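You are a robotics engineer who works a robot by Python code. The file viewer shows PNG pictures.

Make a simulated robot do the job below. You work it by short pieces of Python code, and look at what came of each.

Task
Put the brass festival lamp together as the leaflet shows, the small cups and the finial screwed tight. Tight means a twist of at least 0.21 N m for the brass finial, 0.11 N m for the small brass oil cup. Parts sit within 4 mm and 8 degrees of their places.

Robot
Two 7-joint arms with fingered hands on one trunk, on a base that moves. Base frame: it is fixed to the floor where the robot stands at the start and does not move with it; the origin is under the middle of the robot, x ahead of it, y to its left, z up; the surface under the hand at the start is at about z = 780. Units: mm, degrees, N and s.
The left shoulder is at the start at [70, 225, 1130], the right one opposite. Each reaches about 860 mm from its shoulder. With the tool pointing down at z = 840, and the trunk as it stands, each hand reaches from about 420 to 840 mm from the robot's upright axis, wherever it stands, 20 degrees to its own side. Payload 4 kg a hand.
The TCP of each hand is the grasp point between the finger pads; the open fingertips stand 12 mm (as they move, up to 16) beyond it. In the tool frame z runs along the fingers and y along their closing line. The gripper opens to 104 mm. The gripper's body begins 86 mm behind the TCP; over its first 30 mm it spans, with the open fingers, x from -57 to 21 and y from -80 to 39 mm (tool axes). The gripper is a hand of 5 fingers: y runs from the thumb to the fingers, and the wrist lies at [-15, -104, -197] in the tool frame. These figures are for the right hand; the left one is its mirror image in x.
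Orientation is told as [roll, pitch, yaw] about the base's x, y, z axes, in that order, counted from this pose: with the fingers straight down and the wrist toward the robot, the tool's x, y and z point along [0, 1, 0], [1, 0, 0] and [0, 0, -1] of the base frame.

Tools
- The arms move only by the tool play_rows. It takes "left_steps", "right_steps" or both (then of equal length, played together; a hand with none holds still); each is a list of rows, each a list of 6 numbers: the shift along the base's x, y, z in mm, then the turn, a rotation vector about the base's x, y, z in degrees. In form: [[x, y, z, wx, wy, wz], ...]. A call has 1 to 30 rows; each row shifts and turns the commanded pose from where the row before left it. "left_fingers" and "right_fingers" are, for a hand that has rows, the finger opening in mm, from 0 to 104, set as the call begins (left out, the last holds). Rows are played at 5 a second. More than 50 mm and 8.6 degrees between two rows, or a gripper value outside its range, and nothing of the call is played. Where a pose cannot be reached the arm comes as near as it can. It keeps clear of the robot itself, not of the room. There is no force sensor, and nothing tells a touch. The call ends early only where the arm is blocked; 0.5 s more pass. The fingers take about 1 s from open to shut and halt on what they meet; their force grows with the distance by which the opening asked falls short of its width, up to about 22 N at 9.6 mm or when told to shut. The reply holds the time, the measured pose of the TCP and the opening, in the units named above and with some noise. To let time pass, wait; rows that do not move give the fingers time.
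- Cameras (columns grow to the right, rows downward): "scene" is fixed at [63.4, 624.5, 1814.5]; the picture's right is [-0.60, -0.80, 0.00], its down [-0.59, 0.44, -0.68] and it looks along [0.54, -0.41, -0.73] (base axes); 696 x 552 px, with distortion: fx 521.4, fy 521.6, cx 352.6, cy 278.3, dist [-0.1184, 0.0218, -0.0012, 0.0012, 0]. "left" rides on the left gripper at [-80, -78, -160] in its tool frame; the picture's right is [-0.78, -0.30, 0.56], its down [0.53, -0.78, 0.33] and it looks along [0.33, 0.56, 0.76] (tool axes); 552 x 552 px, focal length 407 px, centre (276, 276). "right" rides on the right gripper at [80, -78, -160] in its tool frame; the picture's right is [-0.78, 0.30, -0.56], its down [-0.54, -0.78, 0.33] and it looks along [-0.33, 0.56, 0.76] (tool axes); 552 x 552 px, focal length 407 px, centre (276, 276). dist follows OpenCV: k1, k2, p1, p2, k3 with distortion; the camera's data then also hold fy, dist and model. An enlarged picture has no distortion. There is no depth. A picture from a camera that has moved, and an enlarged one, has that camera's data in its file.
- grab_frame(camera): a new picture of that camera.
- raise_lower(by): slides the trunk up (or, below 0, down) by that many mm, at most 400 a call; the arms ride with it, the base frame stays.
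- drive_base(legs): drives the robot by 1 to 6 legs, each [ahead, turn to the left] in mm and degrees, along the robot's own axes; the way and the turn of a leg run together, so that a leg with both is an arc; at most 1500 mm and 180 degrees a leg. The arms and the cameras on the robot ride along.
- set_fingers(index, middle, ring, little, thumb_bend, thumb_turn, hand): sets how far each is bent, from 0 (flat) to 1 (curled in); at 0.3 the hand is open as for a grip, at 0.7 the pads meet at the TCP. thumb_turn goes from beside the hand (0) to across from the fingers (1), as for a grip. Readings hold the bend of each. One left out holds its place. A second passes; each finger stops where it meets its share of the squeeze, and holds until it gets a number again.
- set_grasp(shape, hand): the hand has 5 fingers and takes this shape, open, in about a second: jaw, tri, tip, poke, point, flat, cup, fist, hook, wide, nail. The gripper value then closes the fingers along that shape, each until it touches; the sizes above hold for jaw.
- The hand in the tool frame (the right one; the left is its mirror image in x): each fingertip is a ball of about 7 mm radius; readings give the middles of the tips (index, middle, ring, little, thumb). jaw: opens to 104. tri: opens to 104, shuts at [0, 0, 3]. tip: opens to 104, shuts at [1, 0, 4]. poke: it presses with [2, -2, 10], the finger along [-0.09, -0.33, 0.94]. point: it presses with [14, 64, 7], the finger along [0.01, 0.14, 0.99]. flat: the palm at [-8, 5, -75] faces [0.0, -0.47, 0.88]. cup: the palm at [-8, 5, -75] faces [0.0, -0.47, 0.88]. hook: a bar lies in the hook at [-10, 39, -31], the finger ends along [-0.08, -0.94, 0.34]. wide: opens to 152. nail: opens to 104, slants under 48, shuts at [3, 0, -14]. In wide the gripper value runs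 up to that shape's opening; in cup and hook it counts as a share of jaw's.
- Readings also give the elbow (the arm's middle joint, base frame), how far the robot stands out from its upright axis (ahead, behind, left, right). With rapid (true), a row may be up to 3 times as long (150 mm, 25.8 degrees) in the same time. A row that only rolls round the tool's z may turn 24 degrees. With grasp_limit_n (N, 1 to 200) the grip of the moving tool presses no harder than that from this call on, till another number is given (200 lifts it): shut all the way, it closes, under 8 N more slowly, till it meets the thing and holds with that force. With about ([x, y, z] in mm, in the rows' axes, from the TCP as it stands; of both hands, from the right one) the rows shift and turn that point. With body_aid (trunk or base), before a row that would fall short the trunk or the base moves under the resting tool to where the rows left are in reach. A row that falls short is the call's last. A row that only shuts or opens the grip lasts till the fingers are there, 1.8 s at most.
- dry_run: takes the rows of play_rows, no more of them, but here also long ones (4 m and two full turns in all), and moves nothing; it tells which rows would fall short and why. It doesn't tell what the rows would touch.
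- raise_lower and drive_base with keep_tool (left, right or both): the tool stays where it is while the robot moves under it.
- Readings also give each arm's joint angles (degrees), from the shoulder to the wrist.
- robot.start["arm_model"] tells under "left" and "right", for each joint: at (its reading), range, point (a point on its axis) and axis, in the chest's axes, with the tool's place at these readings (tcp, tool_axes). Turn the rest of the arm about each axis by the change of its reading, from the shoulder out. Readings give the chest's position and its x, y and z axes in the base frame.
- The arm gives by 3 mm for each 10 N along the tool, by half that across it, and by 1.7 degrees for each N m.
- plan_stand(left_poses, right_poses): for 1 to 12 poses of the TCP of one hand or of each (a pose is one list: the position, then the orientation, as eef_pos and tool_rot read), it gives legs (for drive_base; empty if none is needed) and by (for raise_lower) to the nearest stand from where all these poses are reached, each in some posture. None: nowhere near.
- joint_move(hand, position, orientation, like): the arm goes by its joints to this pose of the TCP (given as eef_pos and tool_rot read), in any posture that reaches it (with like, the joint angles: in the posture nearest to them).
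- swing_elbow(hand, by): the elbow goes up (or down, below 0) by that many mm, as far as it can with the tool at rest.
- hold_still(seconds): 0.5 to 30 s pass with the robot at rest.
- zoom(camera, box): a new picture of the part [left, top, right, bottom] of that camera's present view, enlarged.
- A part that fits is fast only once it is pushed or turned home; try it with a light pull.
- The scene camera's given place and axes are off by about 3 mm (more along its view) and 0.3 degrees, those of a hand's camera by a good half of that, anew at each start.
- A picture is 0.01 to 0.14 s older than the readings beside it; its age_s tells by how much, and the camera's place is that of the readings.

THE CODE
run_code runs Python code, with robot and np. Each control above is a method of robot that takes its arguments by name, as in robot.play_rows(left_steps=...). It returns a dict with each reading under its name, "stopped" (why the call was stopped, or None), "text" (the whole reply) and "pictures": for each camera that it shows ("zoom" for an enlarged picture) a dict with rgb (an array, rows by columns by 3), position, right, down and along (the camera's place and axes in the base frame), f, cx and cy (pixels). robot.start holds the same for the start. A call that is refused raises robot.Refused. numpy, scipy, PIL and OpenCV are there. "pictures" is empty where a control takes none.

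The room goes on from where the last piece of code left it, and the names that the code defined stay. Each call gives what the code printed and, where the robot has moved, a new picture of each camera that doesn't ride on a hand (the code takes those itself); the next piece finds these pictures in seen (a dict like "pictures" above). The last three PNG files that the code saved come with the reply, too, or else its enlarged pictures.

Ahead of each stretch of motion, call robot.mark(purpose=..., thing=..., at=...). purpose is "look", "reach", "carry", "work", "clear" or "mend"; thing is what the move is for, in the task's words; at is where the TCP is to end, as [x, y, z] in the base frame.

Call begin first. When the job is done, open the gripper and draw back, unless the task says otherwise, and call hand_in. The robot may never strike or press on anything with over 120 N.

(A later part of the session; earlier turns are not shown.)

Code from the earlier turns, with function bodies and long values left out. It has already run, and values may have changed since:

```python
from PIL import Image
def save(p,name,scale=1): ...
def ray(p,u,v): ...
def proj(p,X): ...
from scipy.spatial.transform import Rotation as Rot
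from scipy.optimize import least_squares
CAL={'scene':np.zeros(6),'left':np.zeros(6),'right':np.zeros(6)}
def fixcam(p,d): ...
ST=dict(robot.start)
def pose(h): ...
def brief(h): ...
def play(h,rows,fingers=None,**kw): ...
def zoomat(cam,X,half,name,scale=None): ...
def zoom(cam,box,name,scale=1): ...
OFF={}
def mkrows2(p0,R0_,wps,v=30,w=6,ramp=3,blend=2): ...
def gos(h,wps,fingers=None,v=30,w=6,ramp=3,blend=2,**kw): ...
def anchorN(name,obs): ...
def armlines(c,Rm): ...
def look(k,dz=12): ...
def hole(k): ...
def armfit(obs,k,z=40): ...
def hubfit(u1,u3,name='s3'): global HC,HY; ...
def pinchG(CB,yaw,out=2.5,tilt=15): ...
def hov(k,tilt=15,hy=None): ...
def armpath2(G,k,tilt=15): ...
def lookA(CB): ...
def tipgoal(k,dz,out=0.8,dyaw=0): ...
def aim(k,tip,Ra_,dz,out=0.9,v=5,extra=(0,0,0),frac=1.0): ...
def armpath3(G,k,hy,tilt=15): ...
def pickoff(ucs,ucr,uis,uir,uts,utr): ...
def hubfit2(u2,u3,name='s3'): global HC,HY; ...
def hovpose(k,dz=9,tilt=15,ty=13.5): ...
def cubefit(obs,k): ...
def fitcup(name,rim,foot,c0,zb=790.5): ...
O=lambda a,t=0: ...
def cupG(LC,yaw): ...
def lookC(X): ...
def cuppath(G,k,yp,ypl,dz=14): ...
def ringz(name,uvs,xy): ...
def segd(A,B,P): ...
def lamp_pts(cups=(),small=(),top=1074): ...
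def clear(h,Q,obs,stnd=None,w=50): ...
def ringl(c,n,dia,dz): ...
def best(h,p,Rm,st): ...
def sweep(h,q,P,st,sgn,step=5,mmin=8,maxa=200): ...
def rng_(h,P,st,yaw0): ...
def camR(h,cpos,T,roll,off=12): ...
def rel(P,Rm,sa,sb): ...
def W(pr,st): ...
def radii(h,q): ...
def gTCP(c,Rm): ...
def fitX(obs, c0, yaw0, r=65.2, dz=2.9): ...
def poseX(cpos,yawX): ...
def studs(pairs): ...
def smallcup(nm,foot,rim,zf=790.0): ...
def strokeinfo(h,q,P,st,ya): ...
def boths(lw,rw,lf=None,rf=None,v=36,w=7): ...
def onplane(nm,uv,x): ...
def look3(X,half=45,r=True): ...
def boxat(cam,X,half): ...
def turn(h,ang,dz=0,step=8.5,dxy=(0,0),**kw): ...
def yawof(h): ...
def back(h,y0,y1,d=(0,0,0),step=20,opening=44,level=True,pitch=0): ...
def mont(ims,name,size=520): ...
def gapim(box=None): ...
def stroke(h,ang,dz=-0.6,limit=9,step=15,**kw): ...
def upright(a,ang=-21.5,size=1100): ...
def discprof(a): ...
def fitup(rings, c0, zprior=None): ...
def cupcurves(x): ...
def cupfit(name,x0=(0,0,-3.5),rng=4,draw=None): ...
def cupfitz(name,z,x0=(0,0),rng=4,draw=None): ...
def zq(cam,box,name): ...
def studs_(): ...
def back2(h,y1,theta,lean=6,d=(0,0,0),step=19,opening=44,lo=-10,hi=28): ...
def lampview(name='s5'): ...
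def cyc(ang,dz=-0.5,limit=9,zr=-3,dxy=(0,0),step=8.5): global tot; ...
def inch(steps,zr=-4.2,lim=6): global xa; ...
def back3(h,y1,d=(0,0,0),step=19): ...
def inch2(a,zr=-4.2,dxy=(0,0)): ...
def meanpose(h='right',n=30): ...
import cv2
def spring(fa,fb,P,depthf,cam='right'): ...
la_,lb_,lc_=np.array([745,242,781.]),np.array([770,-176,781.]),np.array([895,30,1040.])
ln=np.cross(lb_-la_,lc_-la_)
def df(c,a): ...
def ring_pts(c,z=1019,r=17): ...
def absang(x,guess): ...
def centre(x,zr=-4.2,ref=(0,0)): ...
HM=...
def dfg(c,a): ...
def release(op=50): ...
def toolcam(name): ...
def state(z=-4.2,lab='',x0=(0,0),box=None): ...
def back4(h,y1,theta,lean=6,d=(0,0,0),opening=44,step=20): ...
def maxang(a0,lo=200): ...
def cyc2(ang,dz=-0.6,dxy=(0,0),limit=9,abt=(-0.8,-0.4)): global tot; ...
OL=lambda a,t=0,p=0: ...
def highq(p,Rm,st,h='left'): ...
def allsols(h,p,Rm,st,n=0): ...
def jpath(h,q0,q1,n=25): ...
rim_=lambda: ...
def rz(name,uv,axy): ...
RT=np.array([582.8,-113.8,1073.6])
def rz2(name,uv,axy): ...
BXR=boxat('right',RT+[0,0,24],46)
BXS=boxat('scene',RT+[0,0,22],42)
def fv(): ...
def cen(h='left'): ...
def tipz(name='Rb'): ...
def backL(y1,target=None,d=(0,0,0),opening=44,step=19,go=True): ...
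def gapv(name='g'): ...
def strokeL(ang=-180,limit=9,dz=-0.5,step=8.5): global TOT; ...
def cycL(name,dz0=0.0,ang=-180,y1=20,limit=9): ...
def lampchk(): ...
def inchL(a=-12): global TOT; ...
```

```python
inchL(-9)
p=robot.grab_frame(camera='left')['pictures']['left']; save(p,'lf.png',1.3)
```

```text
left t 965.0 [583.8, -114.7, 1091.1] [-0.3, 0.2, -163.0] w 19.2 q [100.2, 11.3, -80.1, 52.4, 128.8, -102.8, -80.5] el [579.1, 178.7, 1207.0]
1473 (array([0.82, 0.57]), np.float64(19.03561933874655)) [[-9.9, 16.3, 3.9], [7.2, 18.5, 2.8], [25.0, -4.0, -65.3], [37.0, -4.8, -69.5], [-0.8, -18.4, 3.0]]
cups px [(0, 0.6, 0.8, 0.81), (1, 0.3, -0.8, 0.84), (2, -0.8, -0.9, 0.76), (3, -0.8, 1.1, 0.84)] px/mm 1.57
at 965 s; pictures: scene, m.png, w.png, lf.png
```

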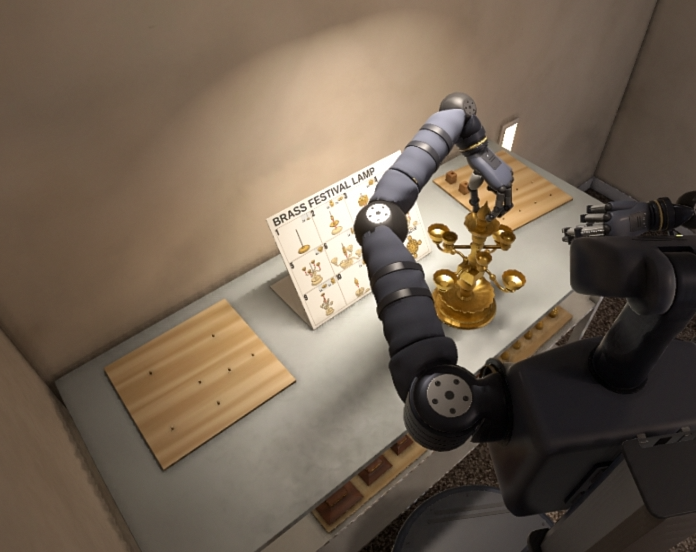

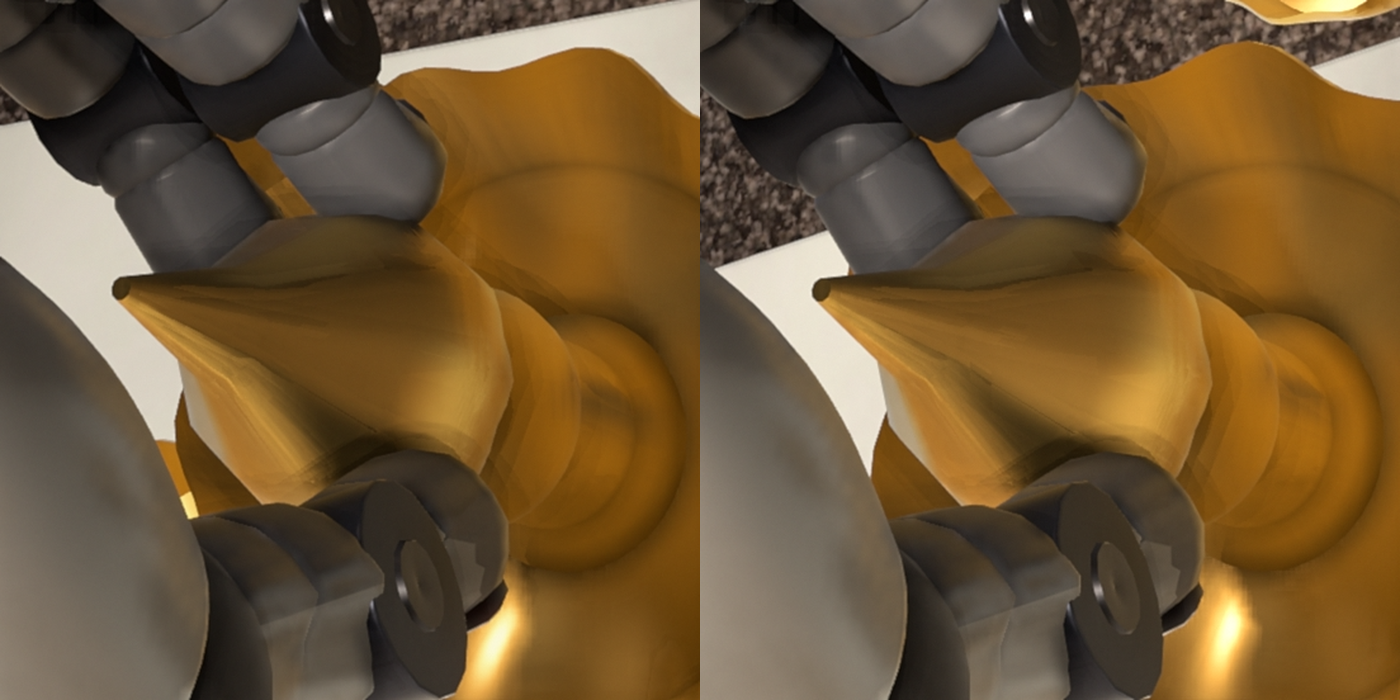

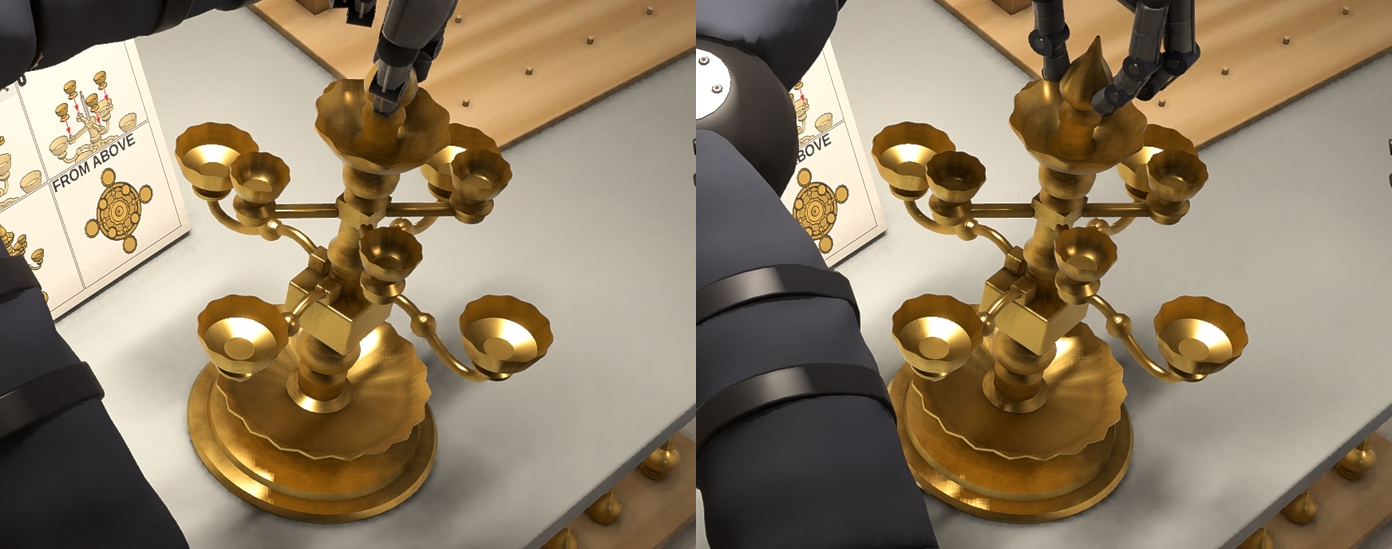

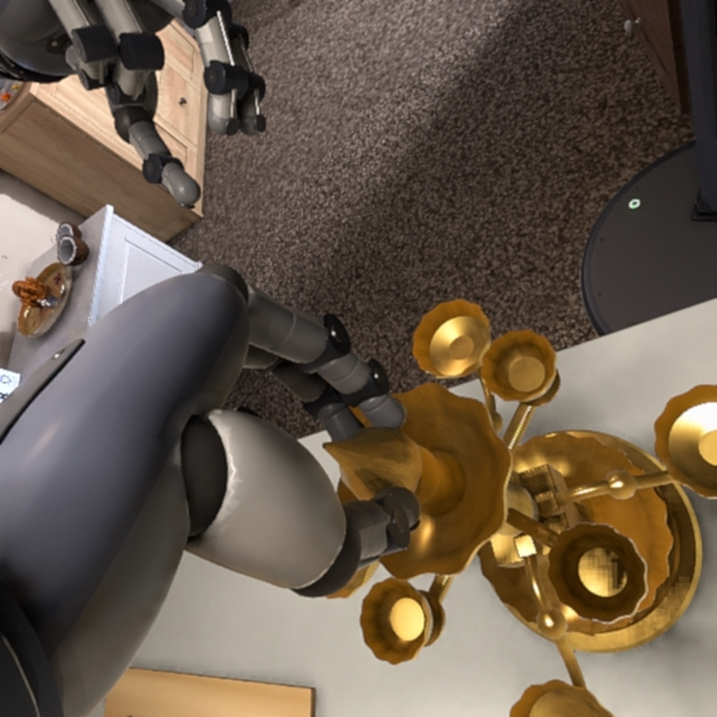

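```python
HML=HM.copy().astype(np.float32); HML[:,0]=551-HML[:,0]
def dfl(c,a):
    if cv2.pointPolygonTest(HML.reshape(-1,1,2),(float(a[0]),float(a[1])),True)>=-6: return None
    o,d=ray(c,a[0],a[1]); pz=lambda z:o+d*(z-o[2])/d[2]
    if d[2]>-0.1: return None
    for z in np.arange(780,1130,15):
        if np.hypot(*(pz(z)[:2]-RT[:2]))<(50 if z>1030 else 100 if z>975 else 145 if z>880 else 100): return None
    Pr,Rr=pose('right')
    for t in (0,-50,-100,-150,-200,-300):
        X=Pr+Rr@np.array([-10,-20 if t>-120 else -90,t]); 
        if np.linalg.norm(np.cross(X-o,d))<95 and (X-o)@d>0: return None
    p=pz(780)
    if p[0]>440:
        q=o+d*((la_-o)@ln)/(d@ln)
        if q[2]>781 and -180<q[1]<245 and (q-o)@d>0: return q
        if -780<p[1]<800 and p[0]<1000: return pz(785)
        return None
    p=pz(0)
    if np.hypot(*(p[:2]-[105,147]))<380 or p[1]<-1000 or p[0]<-500: return None
    return p
def releaseL(op=44):
    fa=robot.grab_frame(camera='left')['pictures']['left']; Pa=pose('left'); ya_=yawof('left')
    play('left',[[0]*6],fingers=op); brief('left'); print('yaw spring',round(yawof('left')-ya_,2))
    fb=robot.grab_frame(camera='left')['pictures']['left']
    globals().update(FA=fa,FB=fb,PA=Pa)
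    im=fa['rgb'].copy(); c=fixcam(fa,CAL['left'])
    for a in cv2.goodFeaturesToTrack(cv2.cvtColor(im,cv2.COLOR_RGB2GRAY),400,0.01,6)[:,0]:
        if dfl(c,a) is not None: cv2.circle(im,(int(a[0]),int(a[1])),2,(0,255,0),-1)
    Image.fromarray(np.hstack([im,fb['rgb']])).save('fa.png')
    return spring(fa,fb,Pa[0],dfl,cam='left')
gapv('g1'); releaseL(); lampchk(); gapv('g2')
```

```text
left t 966.5 [582.0, -113.0, 1089.3] [-0.4, 0.3, -162.9] w 44.1 q [100.1, 11.3, -80.1, 52.7, 128.7, -102.6, -80.4] el [581.5, 178.9, 1201.4]
yaw spring 0.1
6 shift [-0.5  -0.23 -1.23] turn [ 0.09 -0.07 -0.03] sd [0.26 0.67 0.52 0.03 0.02 0.01] res 0.022
cups px [(0, 0.3, 0.8, 0.78), (1, 0.3, -0.9, 0.84), (2, -0.9, -0.9, 0.74), (3, -1.0, 1.3, 0.74)] px/mm 1.57
at 966 s; pictures: scene, g1.png, fa.png, g2.png
```

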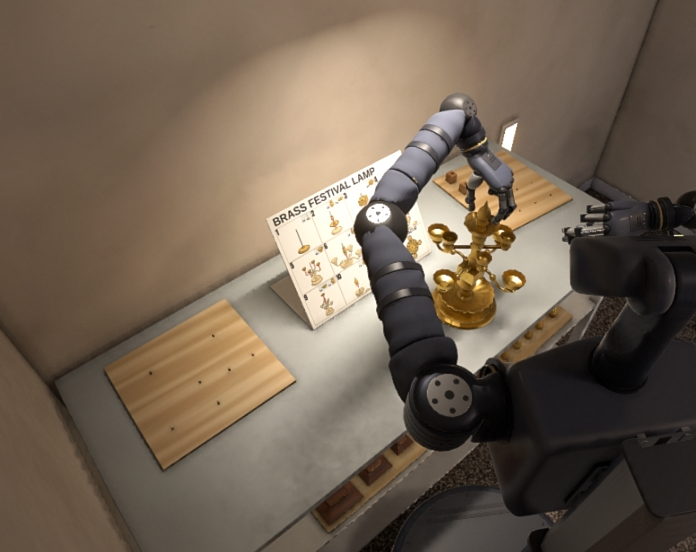

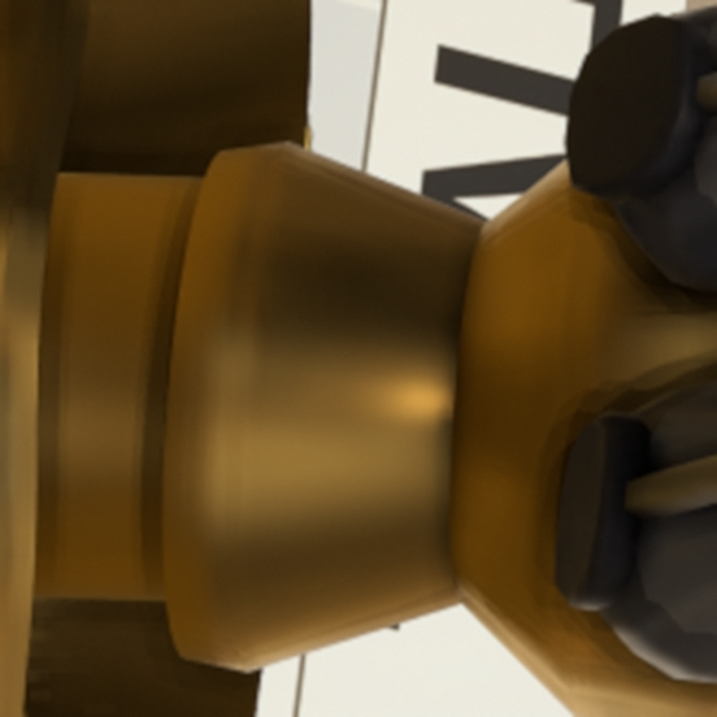

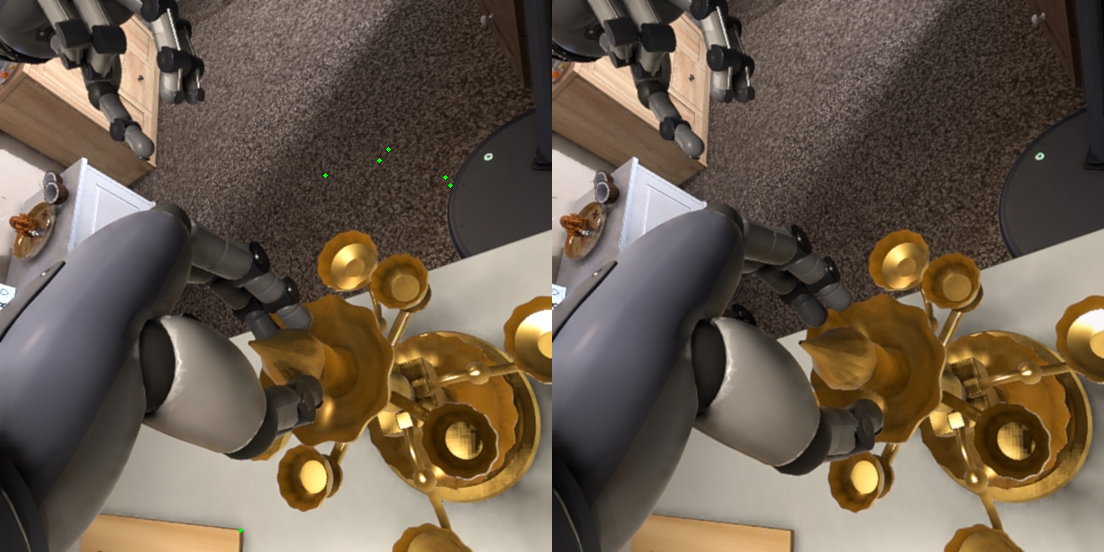

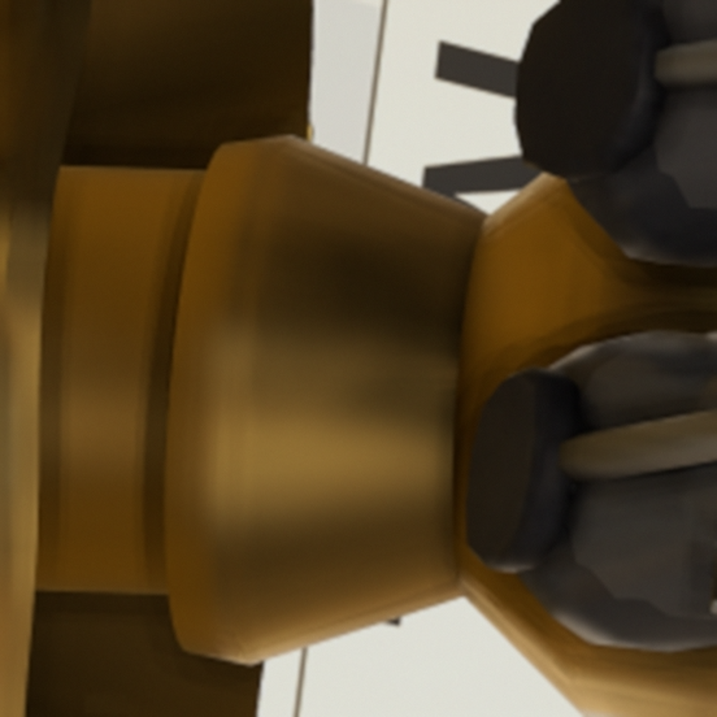

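```python
def springL(fa,fb,P):
    A=cv2.cvtColor(fa['rgb'],cv2.COLOR_RGB2GRAY); B=cv2.cvtColor(fb['rgb'],cv2.COLOR_RGB2GRAY); c=fixcam(fa,CAL['left'])
    m=np.zeros((69,69),np.uint8)
    for j in range(69):
        for i in range(69): m[j,i]=255*(dfl(c,(i*8+4,j*8+4)) is not None)
    m=cv2.erode(cv2.resize(m,(552,552),interpolation=cv2.INTER_NEAREST),np.ones((9,9),np.uint8))
    p0=cv2.goodFeaturesToTrack(A,500,0.003,7,mask=m); p1,st_,er=cv2.calcOpticalFlowPyrLK(A,B,p0,None,winSize=(17,17),maxLevel=2,criteria=(3,50,1e-4))
    X=[];U=[]; im=fa['rgb'].copy()
    for a,b,s_ in zip(p0[:,0],p1[:,0],st_[:,0]):
        x=dfl(c,a) if s_ else None
        if x is not None: X.append(x); U.append(b-a); cv2.circle(im,(int(a[0]),int(a[1])),1,(0,255,0),-1)
    Image.fromarray(np.hstack([im,fb['rgb']])).save('fa.png')
    X=np.array(X);U=np.array(U); u0=proj(c,X)
    def f(y):
        Xn=(X-P-y[:3])@Rot.from_rotvec(y[3:],degrees=True).as_matrix()+P
        return np.r_[(proj(c,Xn)-u0-U).ravel(),y[:3]*0.03]
    s=least_squares(f,np.zeros(6),loss='soft_l1',f_scale=0.1); cov=np.linalg.inv(s.jac.T@s.jac)*np.median(np.abs(s.fun))**2*2.2
    print(len(X),'shift',s.x[:3].round(2),'turn',s.x[3:].round(3),'sd',np.sqrt(np.diag(cov)).round(3),'res',np.median(np.abs(s.fun)).round(3)); return s.x
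springL(FA,FB,PA[0])
def releaseL(op=44):
    fa=robot.grab_frame(camera='left')['pictures']['left']; Pa=pose('left'); ya_=yawof('left')
    play('left',[[0]*6],fingers=op); brief('left'); print('yaw spring',round(yawof('left')-ya_,2))
    fb=robot.grab_frame(camera='left')['pictures']['left']
    globals().update(FA=fa,FB=fb,PA=Pa); return springL(fa,fb,Pa[0])
```

```text
202 shift [ -8.29 -17.71  19.02] turn [ 0.61 -0.81 -0.51] sd [1.02 2.03 1.7  0.07 0.07 0.04] res 0.21
at 966 s; pictures: fa.png
```

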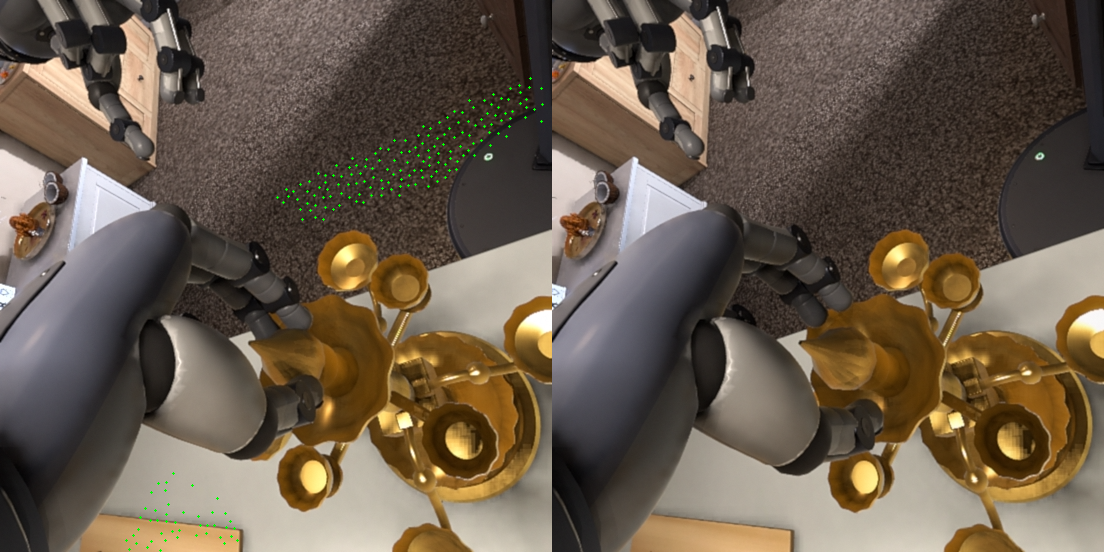

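```python
def dfl(c,a):
    if cv2.pointPolygonTest(HML.reshape(-1,1,2),(float(a[0]),float(a[1])),True)>=-6: return None
    o,d=ray(c,a[0],a[1]); pz=lambda z:o+d*(z-o[2])/d[2]
    if d[2]>-0.2: return None
    for z in np.arange(780,1130,15):
        if np.hypot(*(pz(z)[:2]-RT[:2]))<(50 if z>1030 else 100 if z>975 else 145 if z>880 else 100): return None
    Pr,Rr=pose('right')
    for t in (0,-50,-100,-150,-200,-300):
        X=Pr+Rr@np.array([-10,-20 if t>-120 else -90,t]); 
        if np.linalg.norm(np.cross(X-o,d))<85 and (X-o)@d>0: return None
    p=pz(780)
    if p[0]>440:
        q=o+d*((la_-o)@ln)/(d@ln)
        if q[2]>781 and -180<q[1]<245 and (q-o)@d>0: return q
        if -780<p[1]<800 and p[0]<1000: return pz(785)
        return None
    p=pz(0)
    if np.hypot(*(p[:2]-[105,147]))<400 or p[1]<-1300 or p[0]<-2000 or p[1]>-100: return None
    return p
def springL(fa,fb,P):
    A=cv2.cvtColor(fa['rgb'],cv2.COLOR_RGB2GRAY); B=cv2.cvtColor(fb['rgb'],cv2.COLOR_RGB2GRAY); c=fixcam(fa,CAL['left'])
    m=np.zeros((69,69),np.uint8)
    for j in range(69):
        for i in range(69): m[j,i]=255*(dfl(c,(i*8+4,j*8+4)) is not None)
    m=cv2.erode(cv2.resize(m,(552,552),interpolation=cv2.INTER_NEAREST),np.ones((9,9),np.uint8))
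    ev=cv2.cornerMinEigenVal(cv2.GaussianBlur(A,(0,0),0.8),9); m[ev<1.2e-4]=0
    p0=cv2.goodFeaturesToTrack(A,700,0.003,8,mask=m); p1,st_,er=cv2.calcOpticalFlowPyrLK(A,B,p0,None,winSize=(17,17),maxLevel=1,criteria=(3,50,1e-4))
    X=[];U=[]; im=fa['rgb'].copy()
    for a,b,s_ in zip(p0[:,0],p1[:,0],st_[:,0]):
        x=dfl(c,a) if s_ else None
        if x is not None: X.append(x); U.append(b-a); cv2.circle(im,(int(a[0]),int(a[1])),1,(0,255,0),-1)
    Image.fromarray(np.hstack([im,fb['rgb']])).save('fa.png')
    X=np.array(X);U=np.array(U); u0=proj(c,X)
    def f(y):
        Xn=(X-P-y[:3])@Rot.from_rotvec(y[3:],degrees=True).as_matrix()+P
        return np.r_[(proj(c,Xn)-u0-U).ravel(),y[:3]*0.05]
    s=least_squares(f,np.zeros(6),loss='soft_l1',f_scale=0.1); cov=np.linalg.inv(s.jac.T@s.jac)*np.median(np.abs(s.fun))**2*2.2
    print(len(X),'shift',s.x[:3].round(2),'turn',s.x[3:].round(3),'sd',np.sqrt(np.diag(cov)).round(3),'res',np.median(np.abs(s.fun)).round(3)); return s.x
springL(FA,FB,PA[0])
```

```text
320 shift [-0.33 -0.41 -1.68] turn [ 0.09 -0.06 -0.04] sd [0.04 0.1  0.09 0.   0.   0.  ] res 0.031
at 966 s; pictures: fa.png
```

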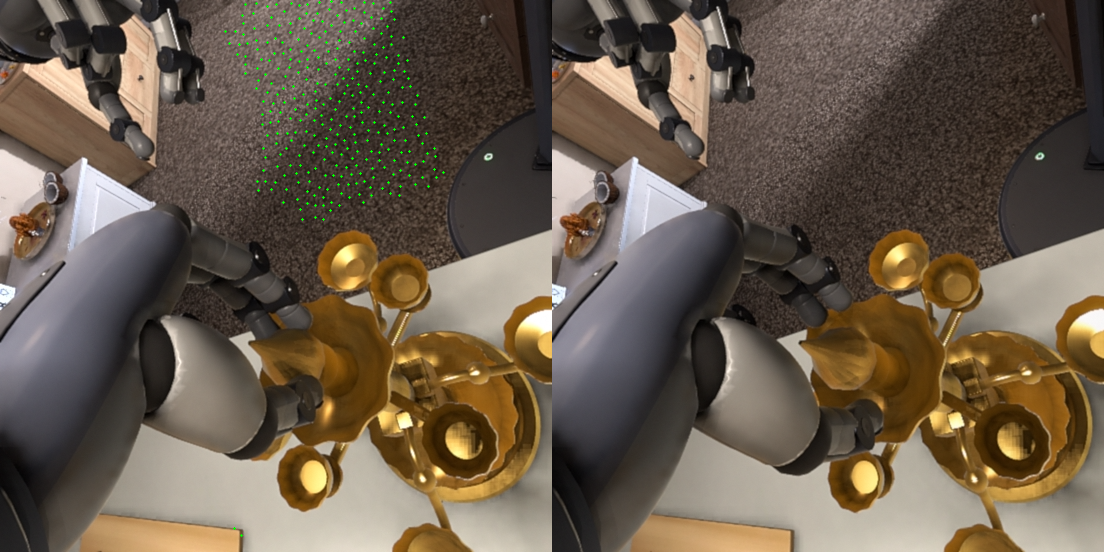

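```python
def swingL(y1,d=(0,0,0),step=19):
    y0=yawof('left'); n=int(np.ceil(abs(y1-y0)/step))+1; wts=np.ones(n); wts[0]=wts[-1]=0.5; wts/=wts.sum()
    rows=[[float(x) for x in np.r_[np.array(d)*f,0,0,(y1-y0)*f]] for f in wts]
    t=robot.dry_run(left_steps=rows)['text'].split('\n')[0]
    if 'every row' not in t: print('NOT MOVED',t); return None
    r=play('left',rows,rapid=True); brief('left'); return r
swingL(-103,d=(0.3,-0.2,-1.2))
play('left',[[0]*6],fingers=0,grasp_limit_n=18); c,r=cen(); print(ST['left_width'],c,r,ST['left_fingertips'],ST['left_eef_pos'])
inchL(-15); gapv('g2')
```

```text
left t 968.0 [582.6, -115.8, 1088.6] [0.0, 0.2, -103.1] w 44.1 q [107.1, 29.8, -89.8, 87.3, 113.8, -63.6, -15.2] el [598.4, 289.0, 1230.4]
23.8 [ 1.66 -1.89] 21.1371887434224 [[-9.1, 16.3, 3.7], [7.9, 18.3, 3.6], [24.9, -6.7, -56.0], [36.4, -7.4, -61.9], [0.5, -23.0, 2.3]] [582.5, -116.2, 1088.6]
left t 970.7 [582.9, -115.2, 1088.0] [-0.3, 0.3, -117.9] w 20.1 q [103.0, 27.0, -84.9, 79.9, 119.8, -71.9, -33.7] el [600.9, 269.7, 1214.5]
1488 (array([0.93, 0.  ]), np.float64(19.1347083995953)) [[-9.1, 16.3, 3.7], [8.9, 17.4, 4.2], [24.7, -5.5, -65.9], [36.4, -5.9, -69.9], [-1.3, -19.0, 2.8]]
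cups px [(0, 0.5, 0.9, 0.85), (1, 0.5, -0.9, 0.81), (2, -1.0, -1.8, 0.15), (3, -0.9, 1.4, 0.71)] px/mm 1.57
at 971 s; pictures: scene, m.png, w.png, g2.png
```

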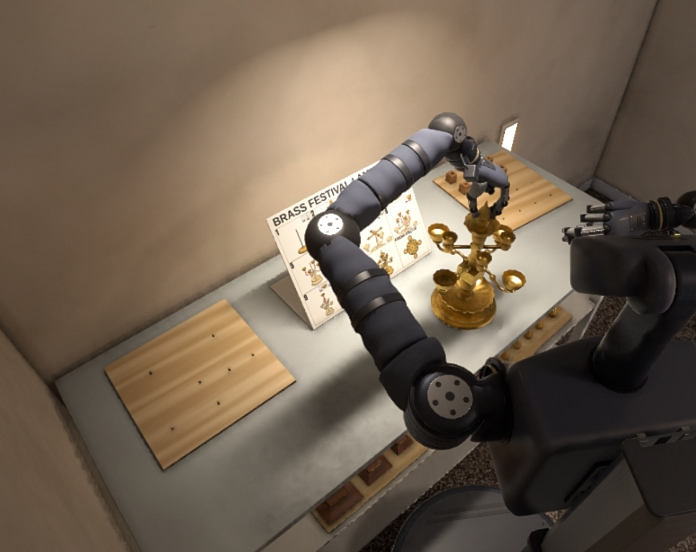

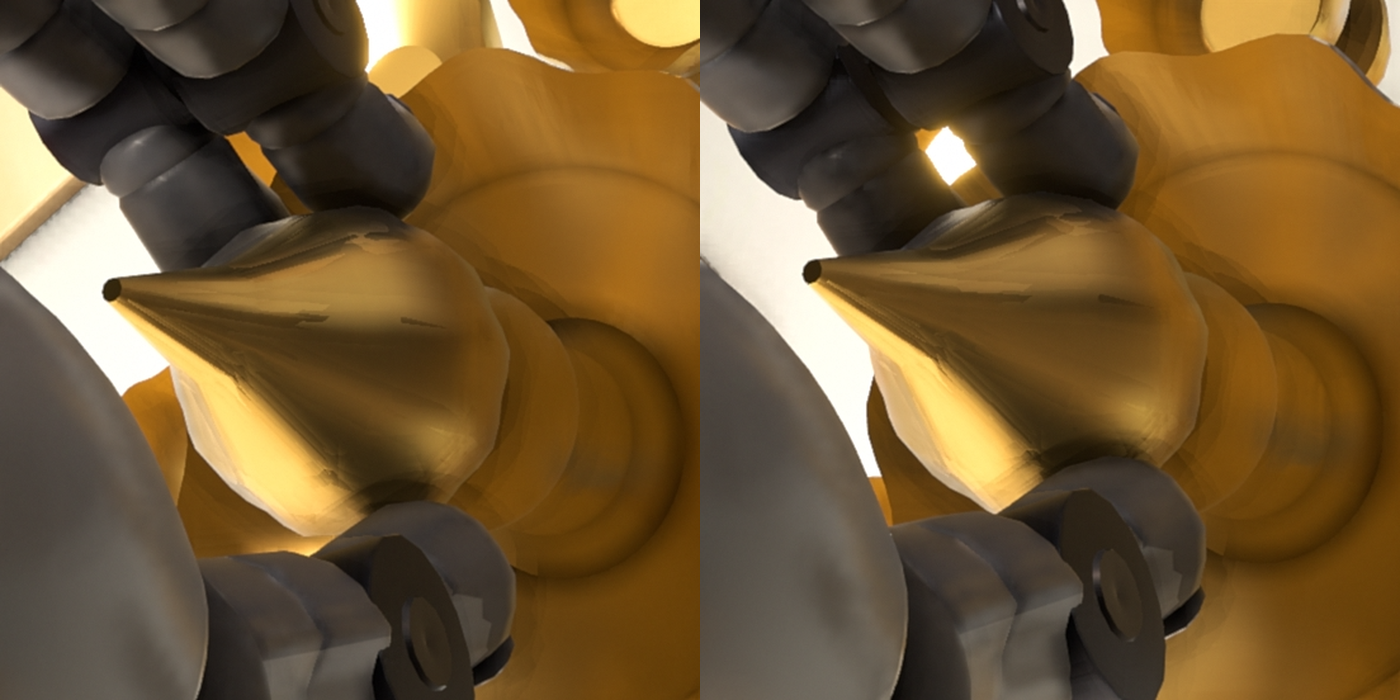

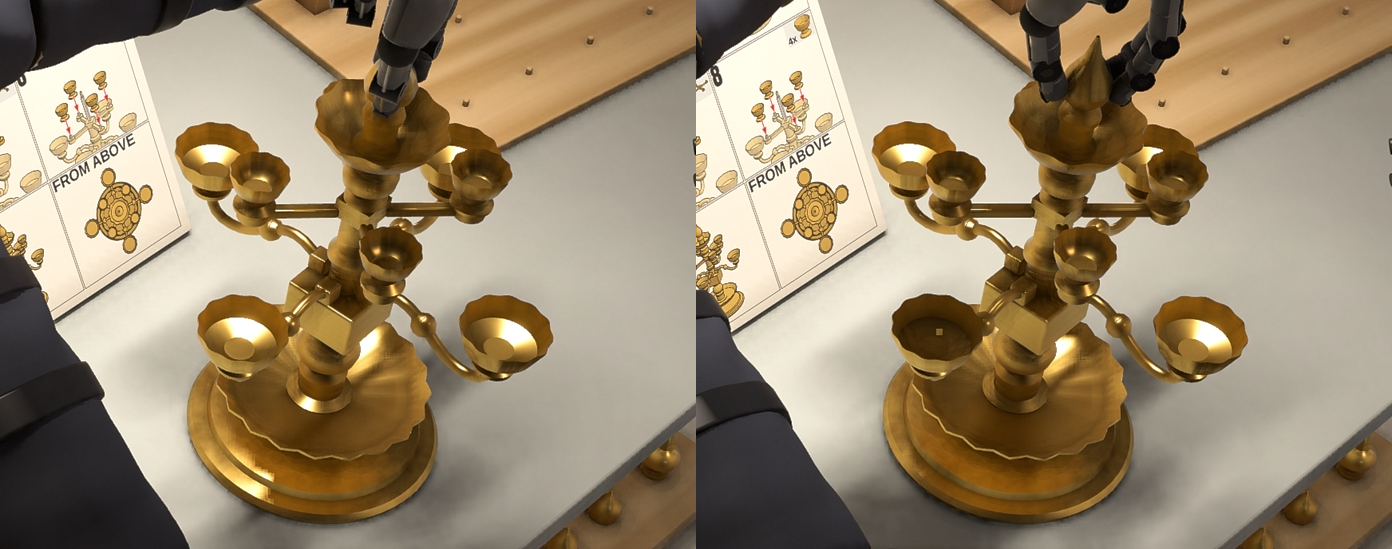

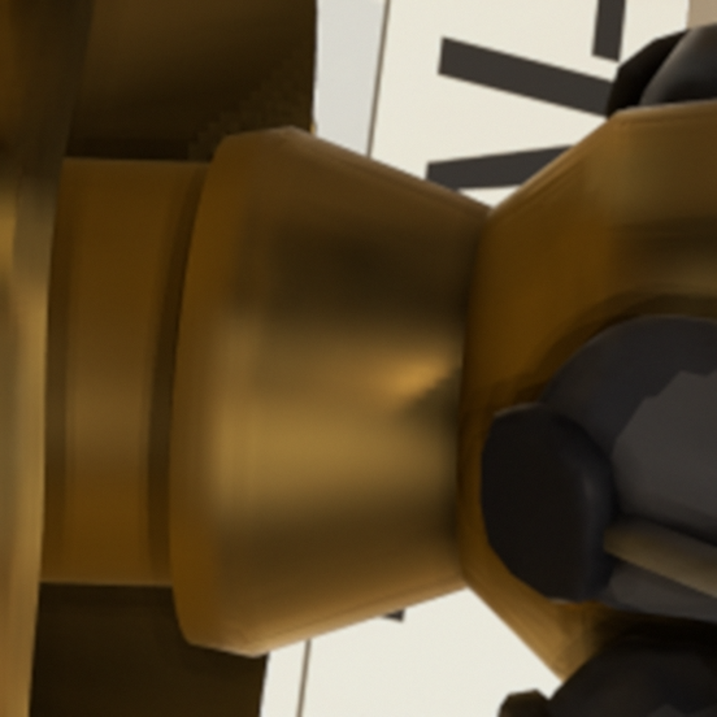

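```python
inchL(-15); gapv('g2')
```

```text
left t 972.0 [582.5, -115.1, 1087.8] [-0.2, 0.1, -133.0] w 20.1 q [101.0, 22.9, -82.4, 71.8, 125.0, -80.9, -50.7] el [599.7, 245.4, 1207.8]
1503 (array([0.93, 0.  ]), np.float64(19.1347083995953)) [[-9.1, 16.3, 3.7], [8.9, 17.4, 4.2], [25.5, -5.0, -65.0], [36.5, -6.0, -71.3], [-1.3, -19.0, 2.8]]
cups px [(0, 0.6, 1.0, 0.77), (1, 0.5, -0.6, 0.88), (2, -0.9, -1.0, 0.4), (3, -1.1, 1.6, 0.6)] px/mm 1.57
at 972 s; pictures: scene, m.png, w.png, g2.png
```

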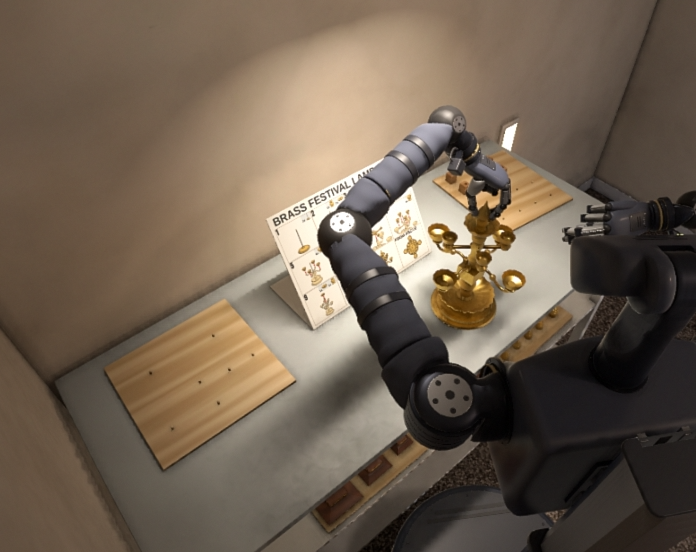

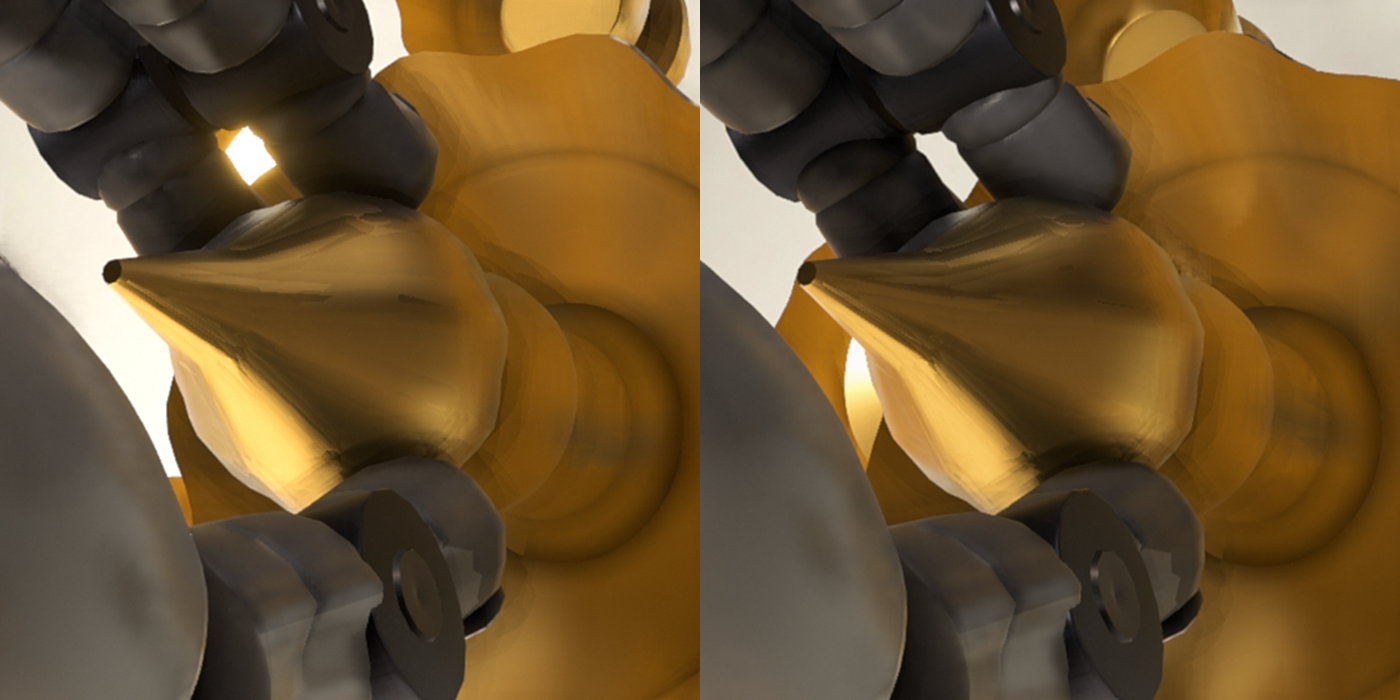

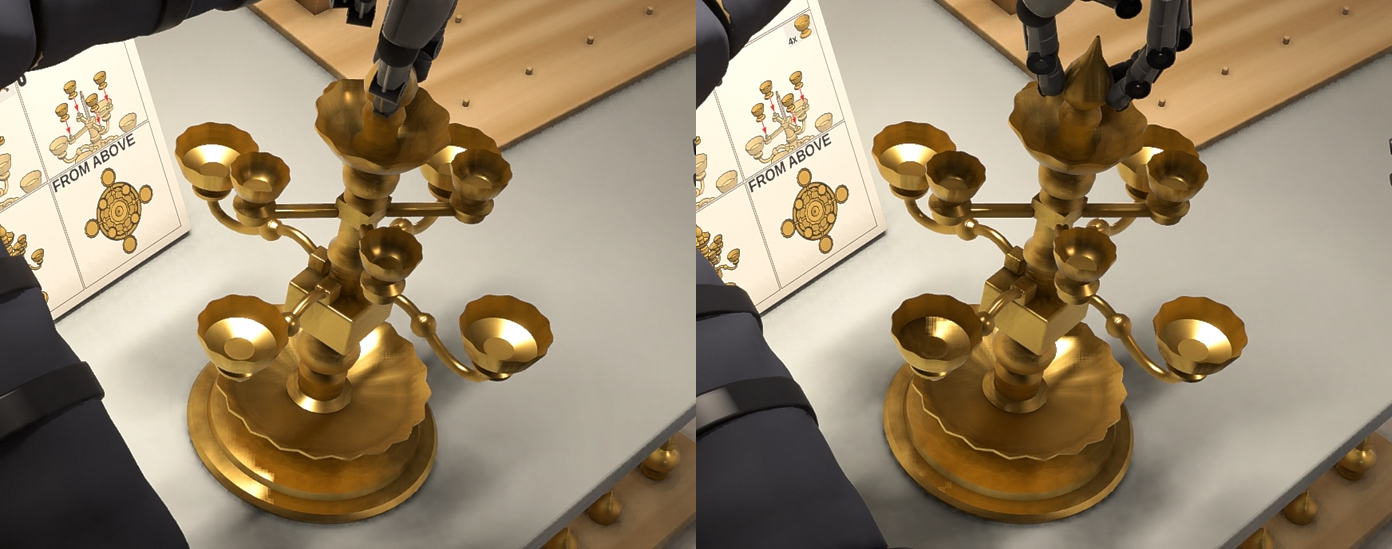

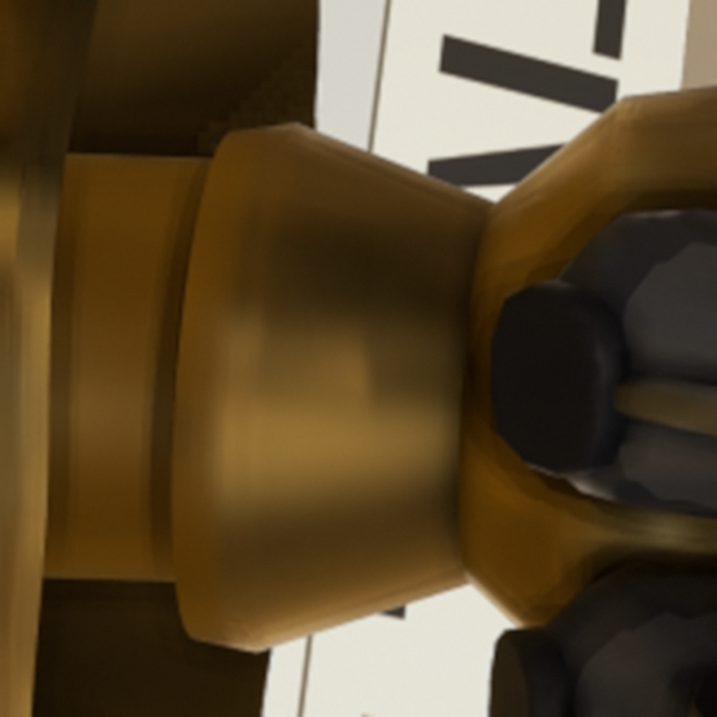

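```python
zoom('scene',BXS,'s5',1.3)
BXT=boxat('scene',[582.8,-113.8,1121],9); zoom('scene',BXT,'st',1.0)
OFF['st']=OFF['s5']
for uv,s_,t in (((567,195),1.5,0),((567,200),1.5,150),((491,176),1.3,330),((488.5,182),1.3,690),((487,188.5),1.3,1050)):
    print(t,rz2('s5',(uv[0]/s_*1.3,uv[1]/s_*1.3),RT[:2]))
zoom('right',boxat('right',[582.8,-113.8,1050],50),'Rb2',1.7)
```

```text
0 (0.09, 1124.9)
150 (-0.03, 1124.3)
330 (-0.05, 1123.9)
690 (0.07, 1122.9)
1050 (0.06, 1122.0)
at 972 s; pictures: s5.png, st.png, Rb2.png
```

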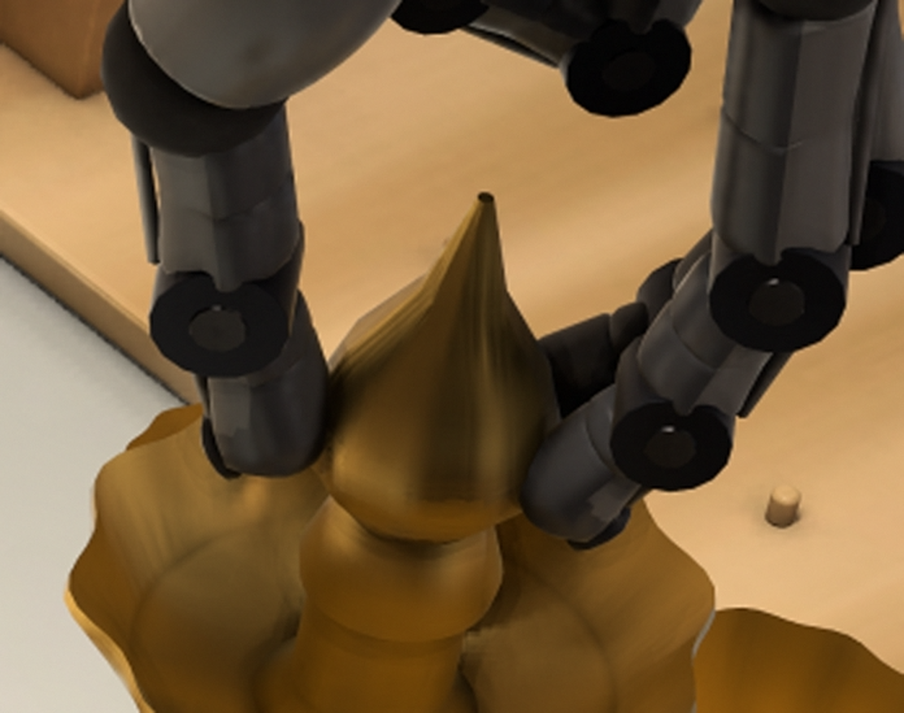

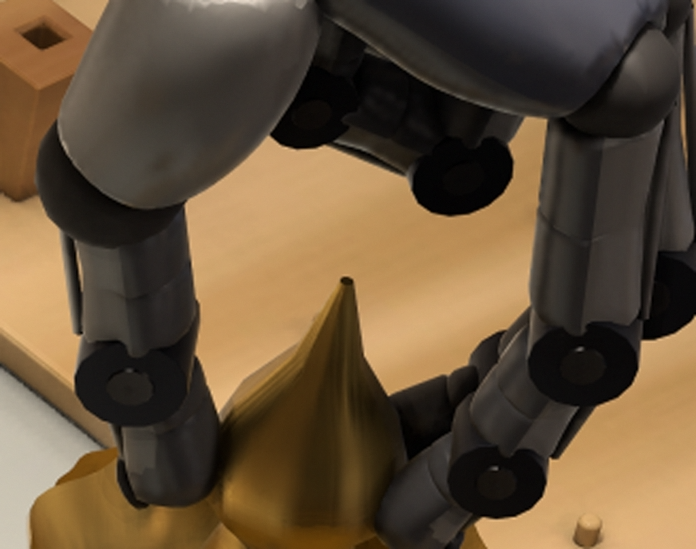

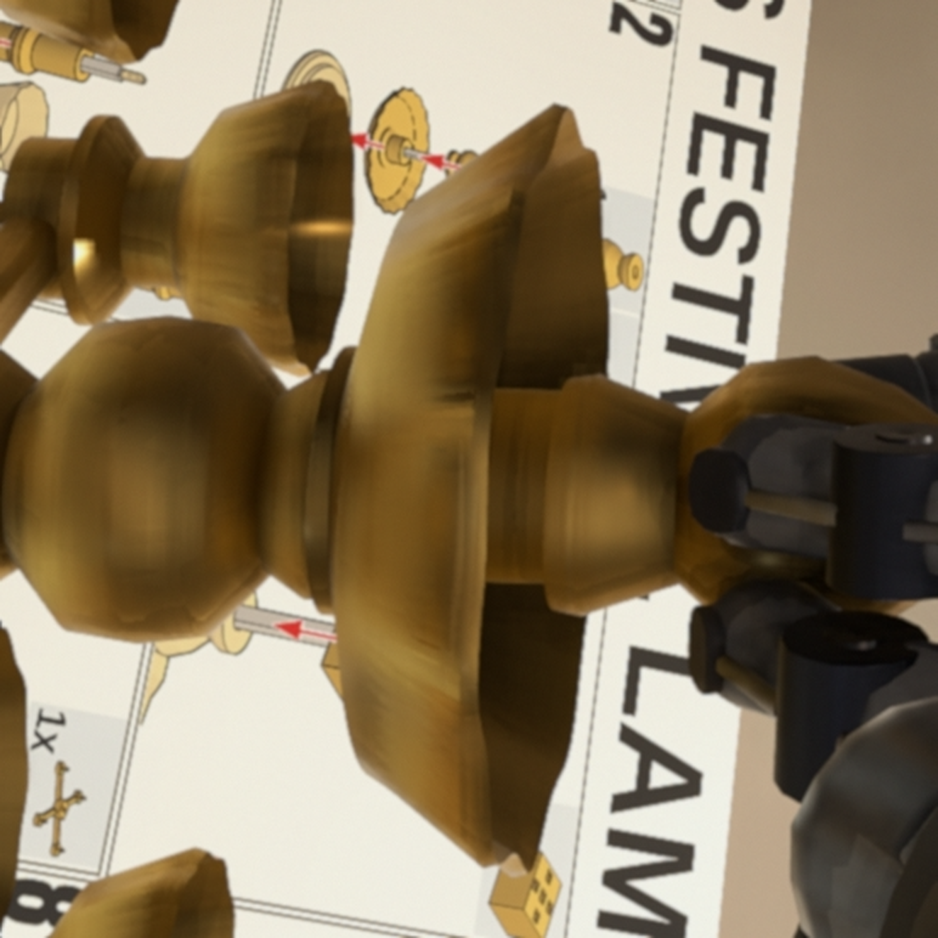

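```python
zoom('right',BXR,'Rb',1.9)
zoomat('right',[582.8,-113.8,985],60,'Rb2',1.7)
```

```text
at 972 s; pictures: Rb.png, Rb2.png
```

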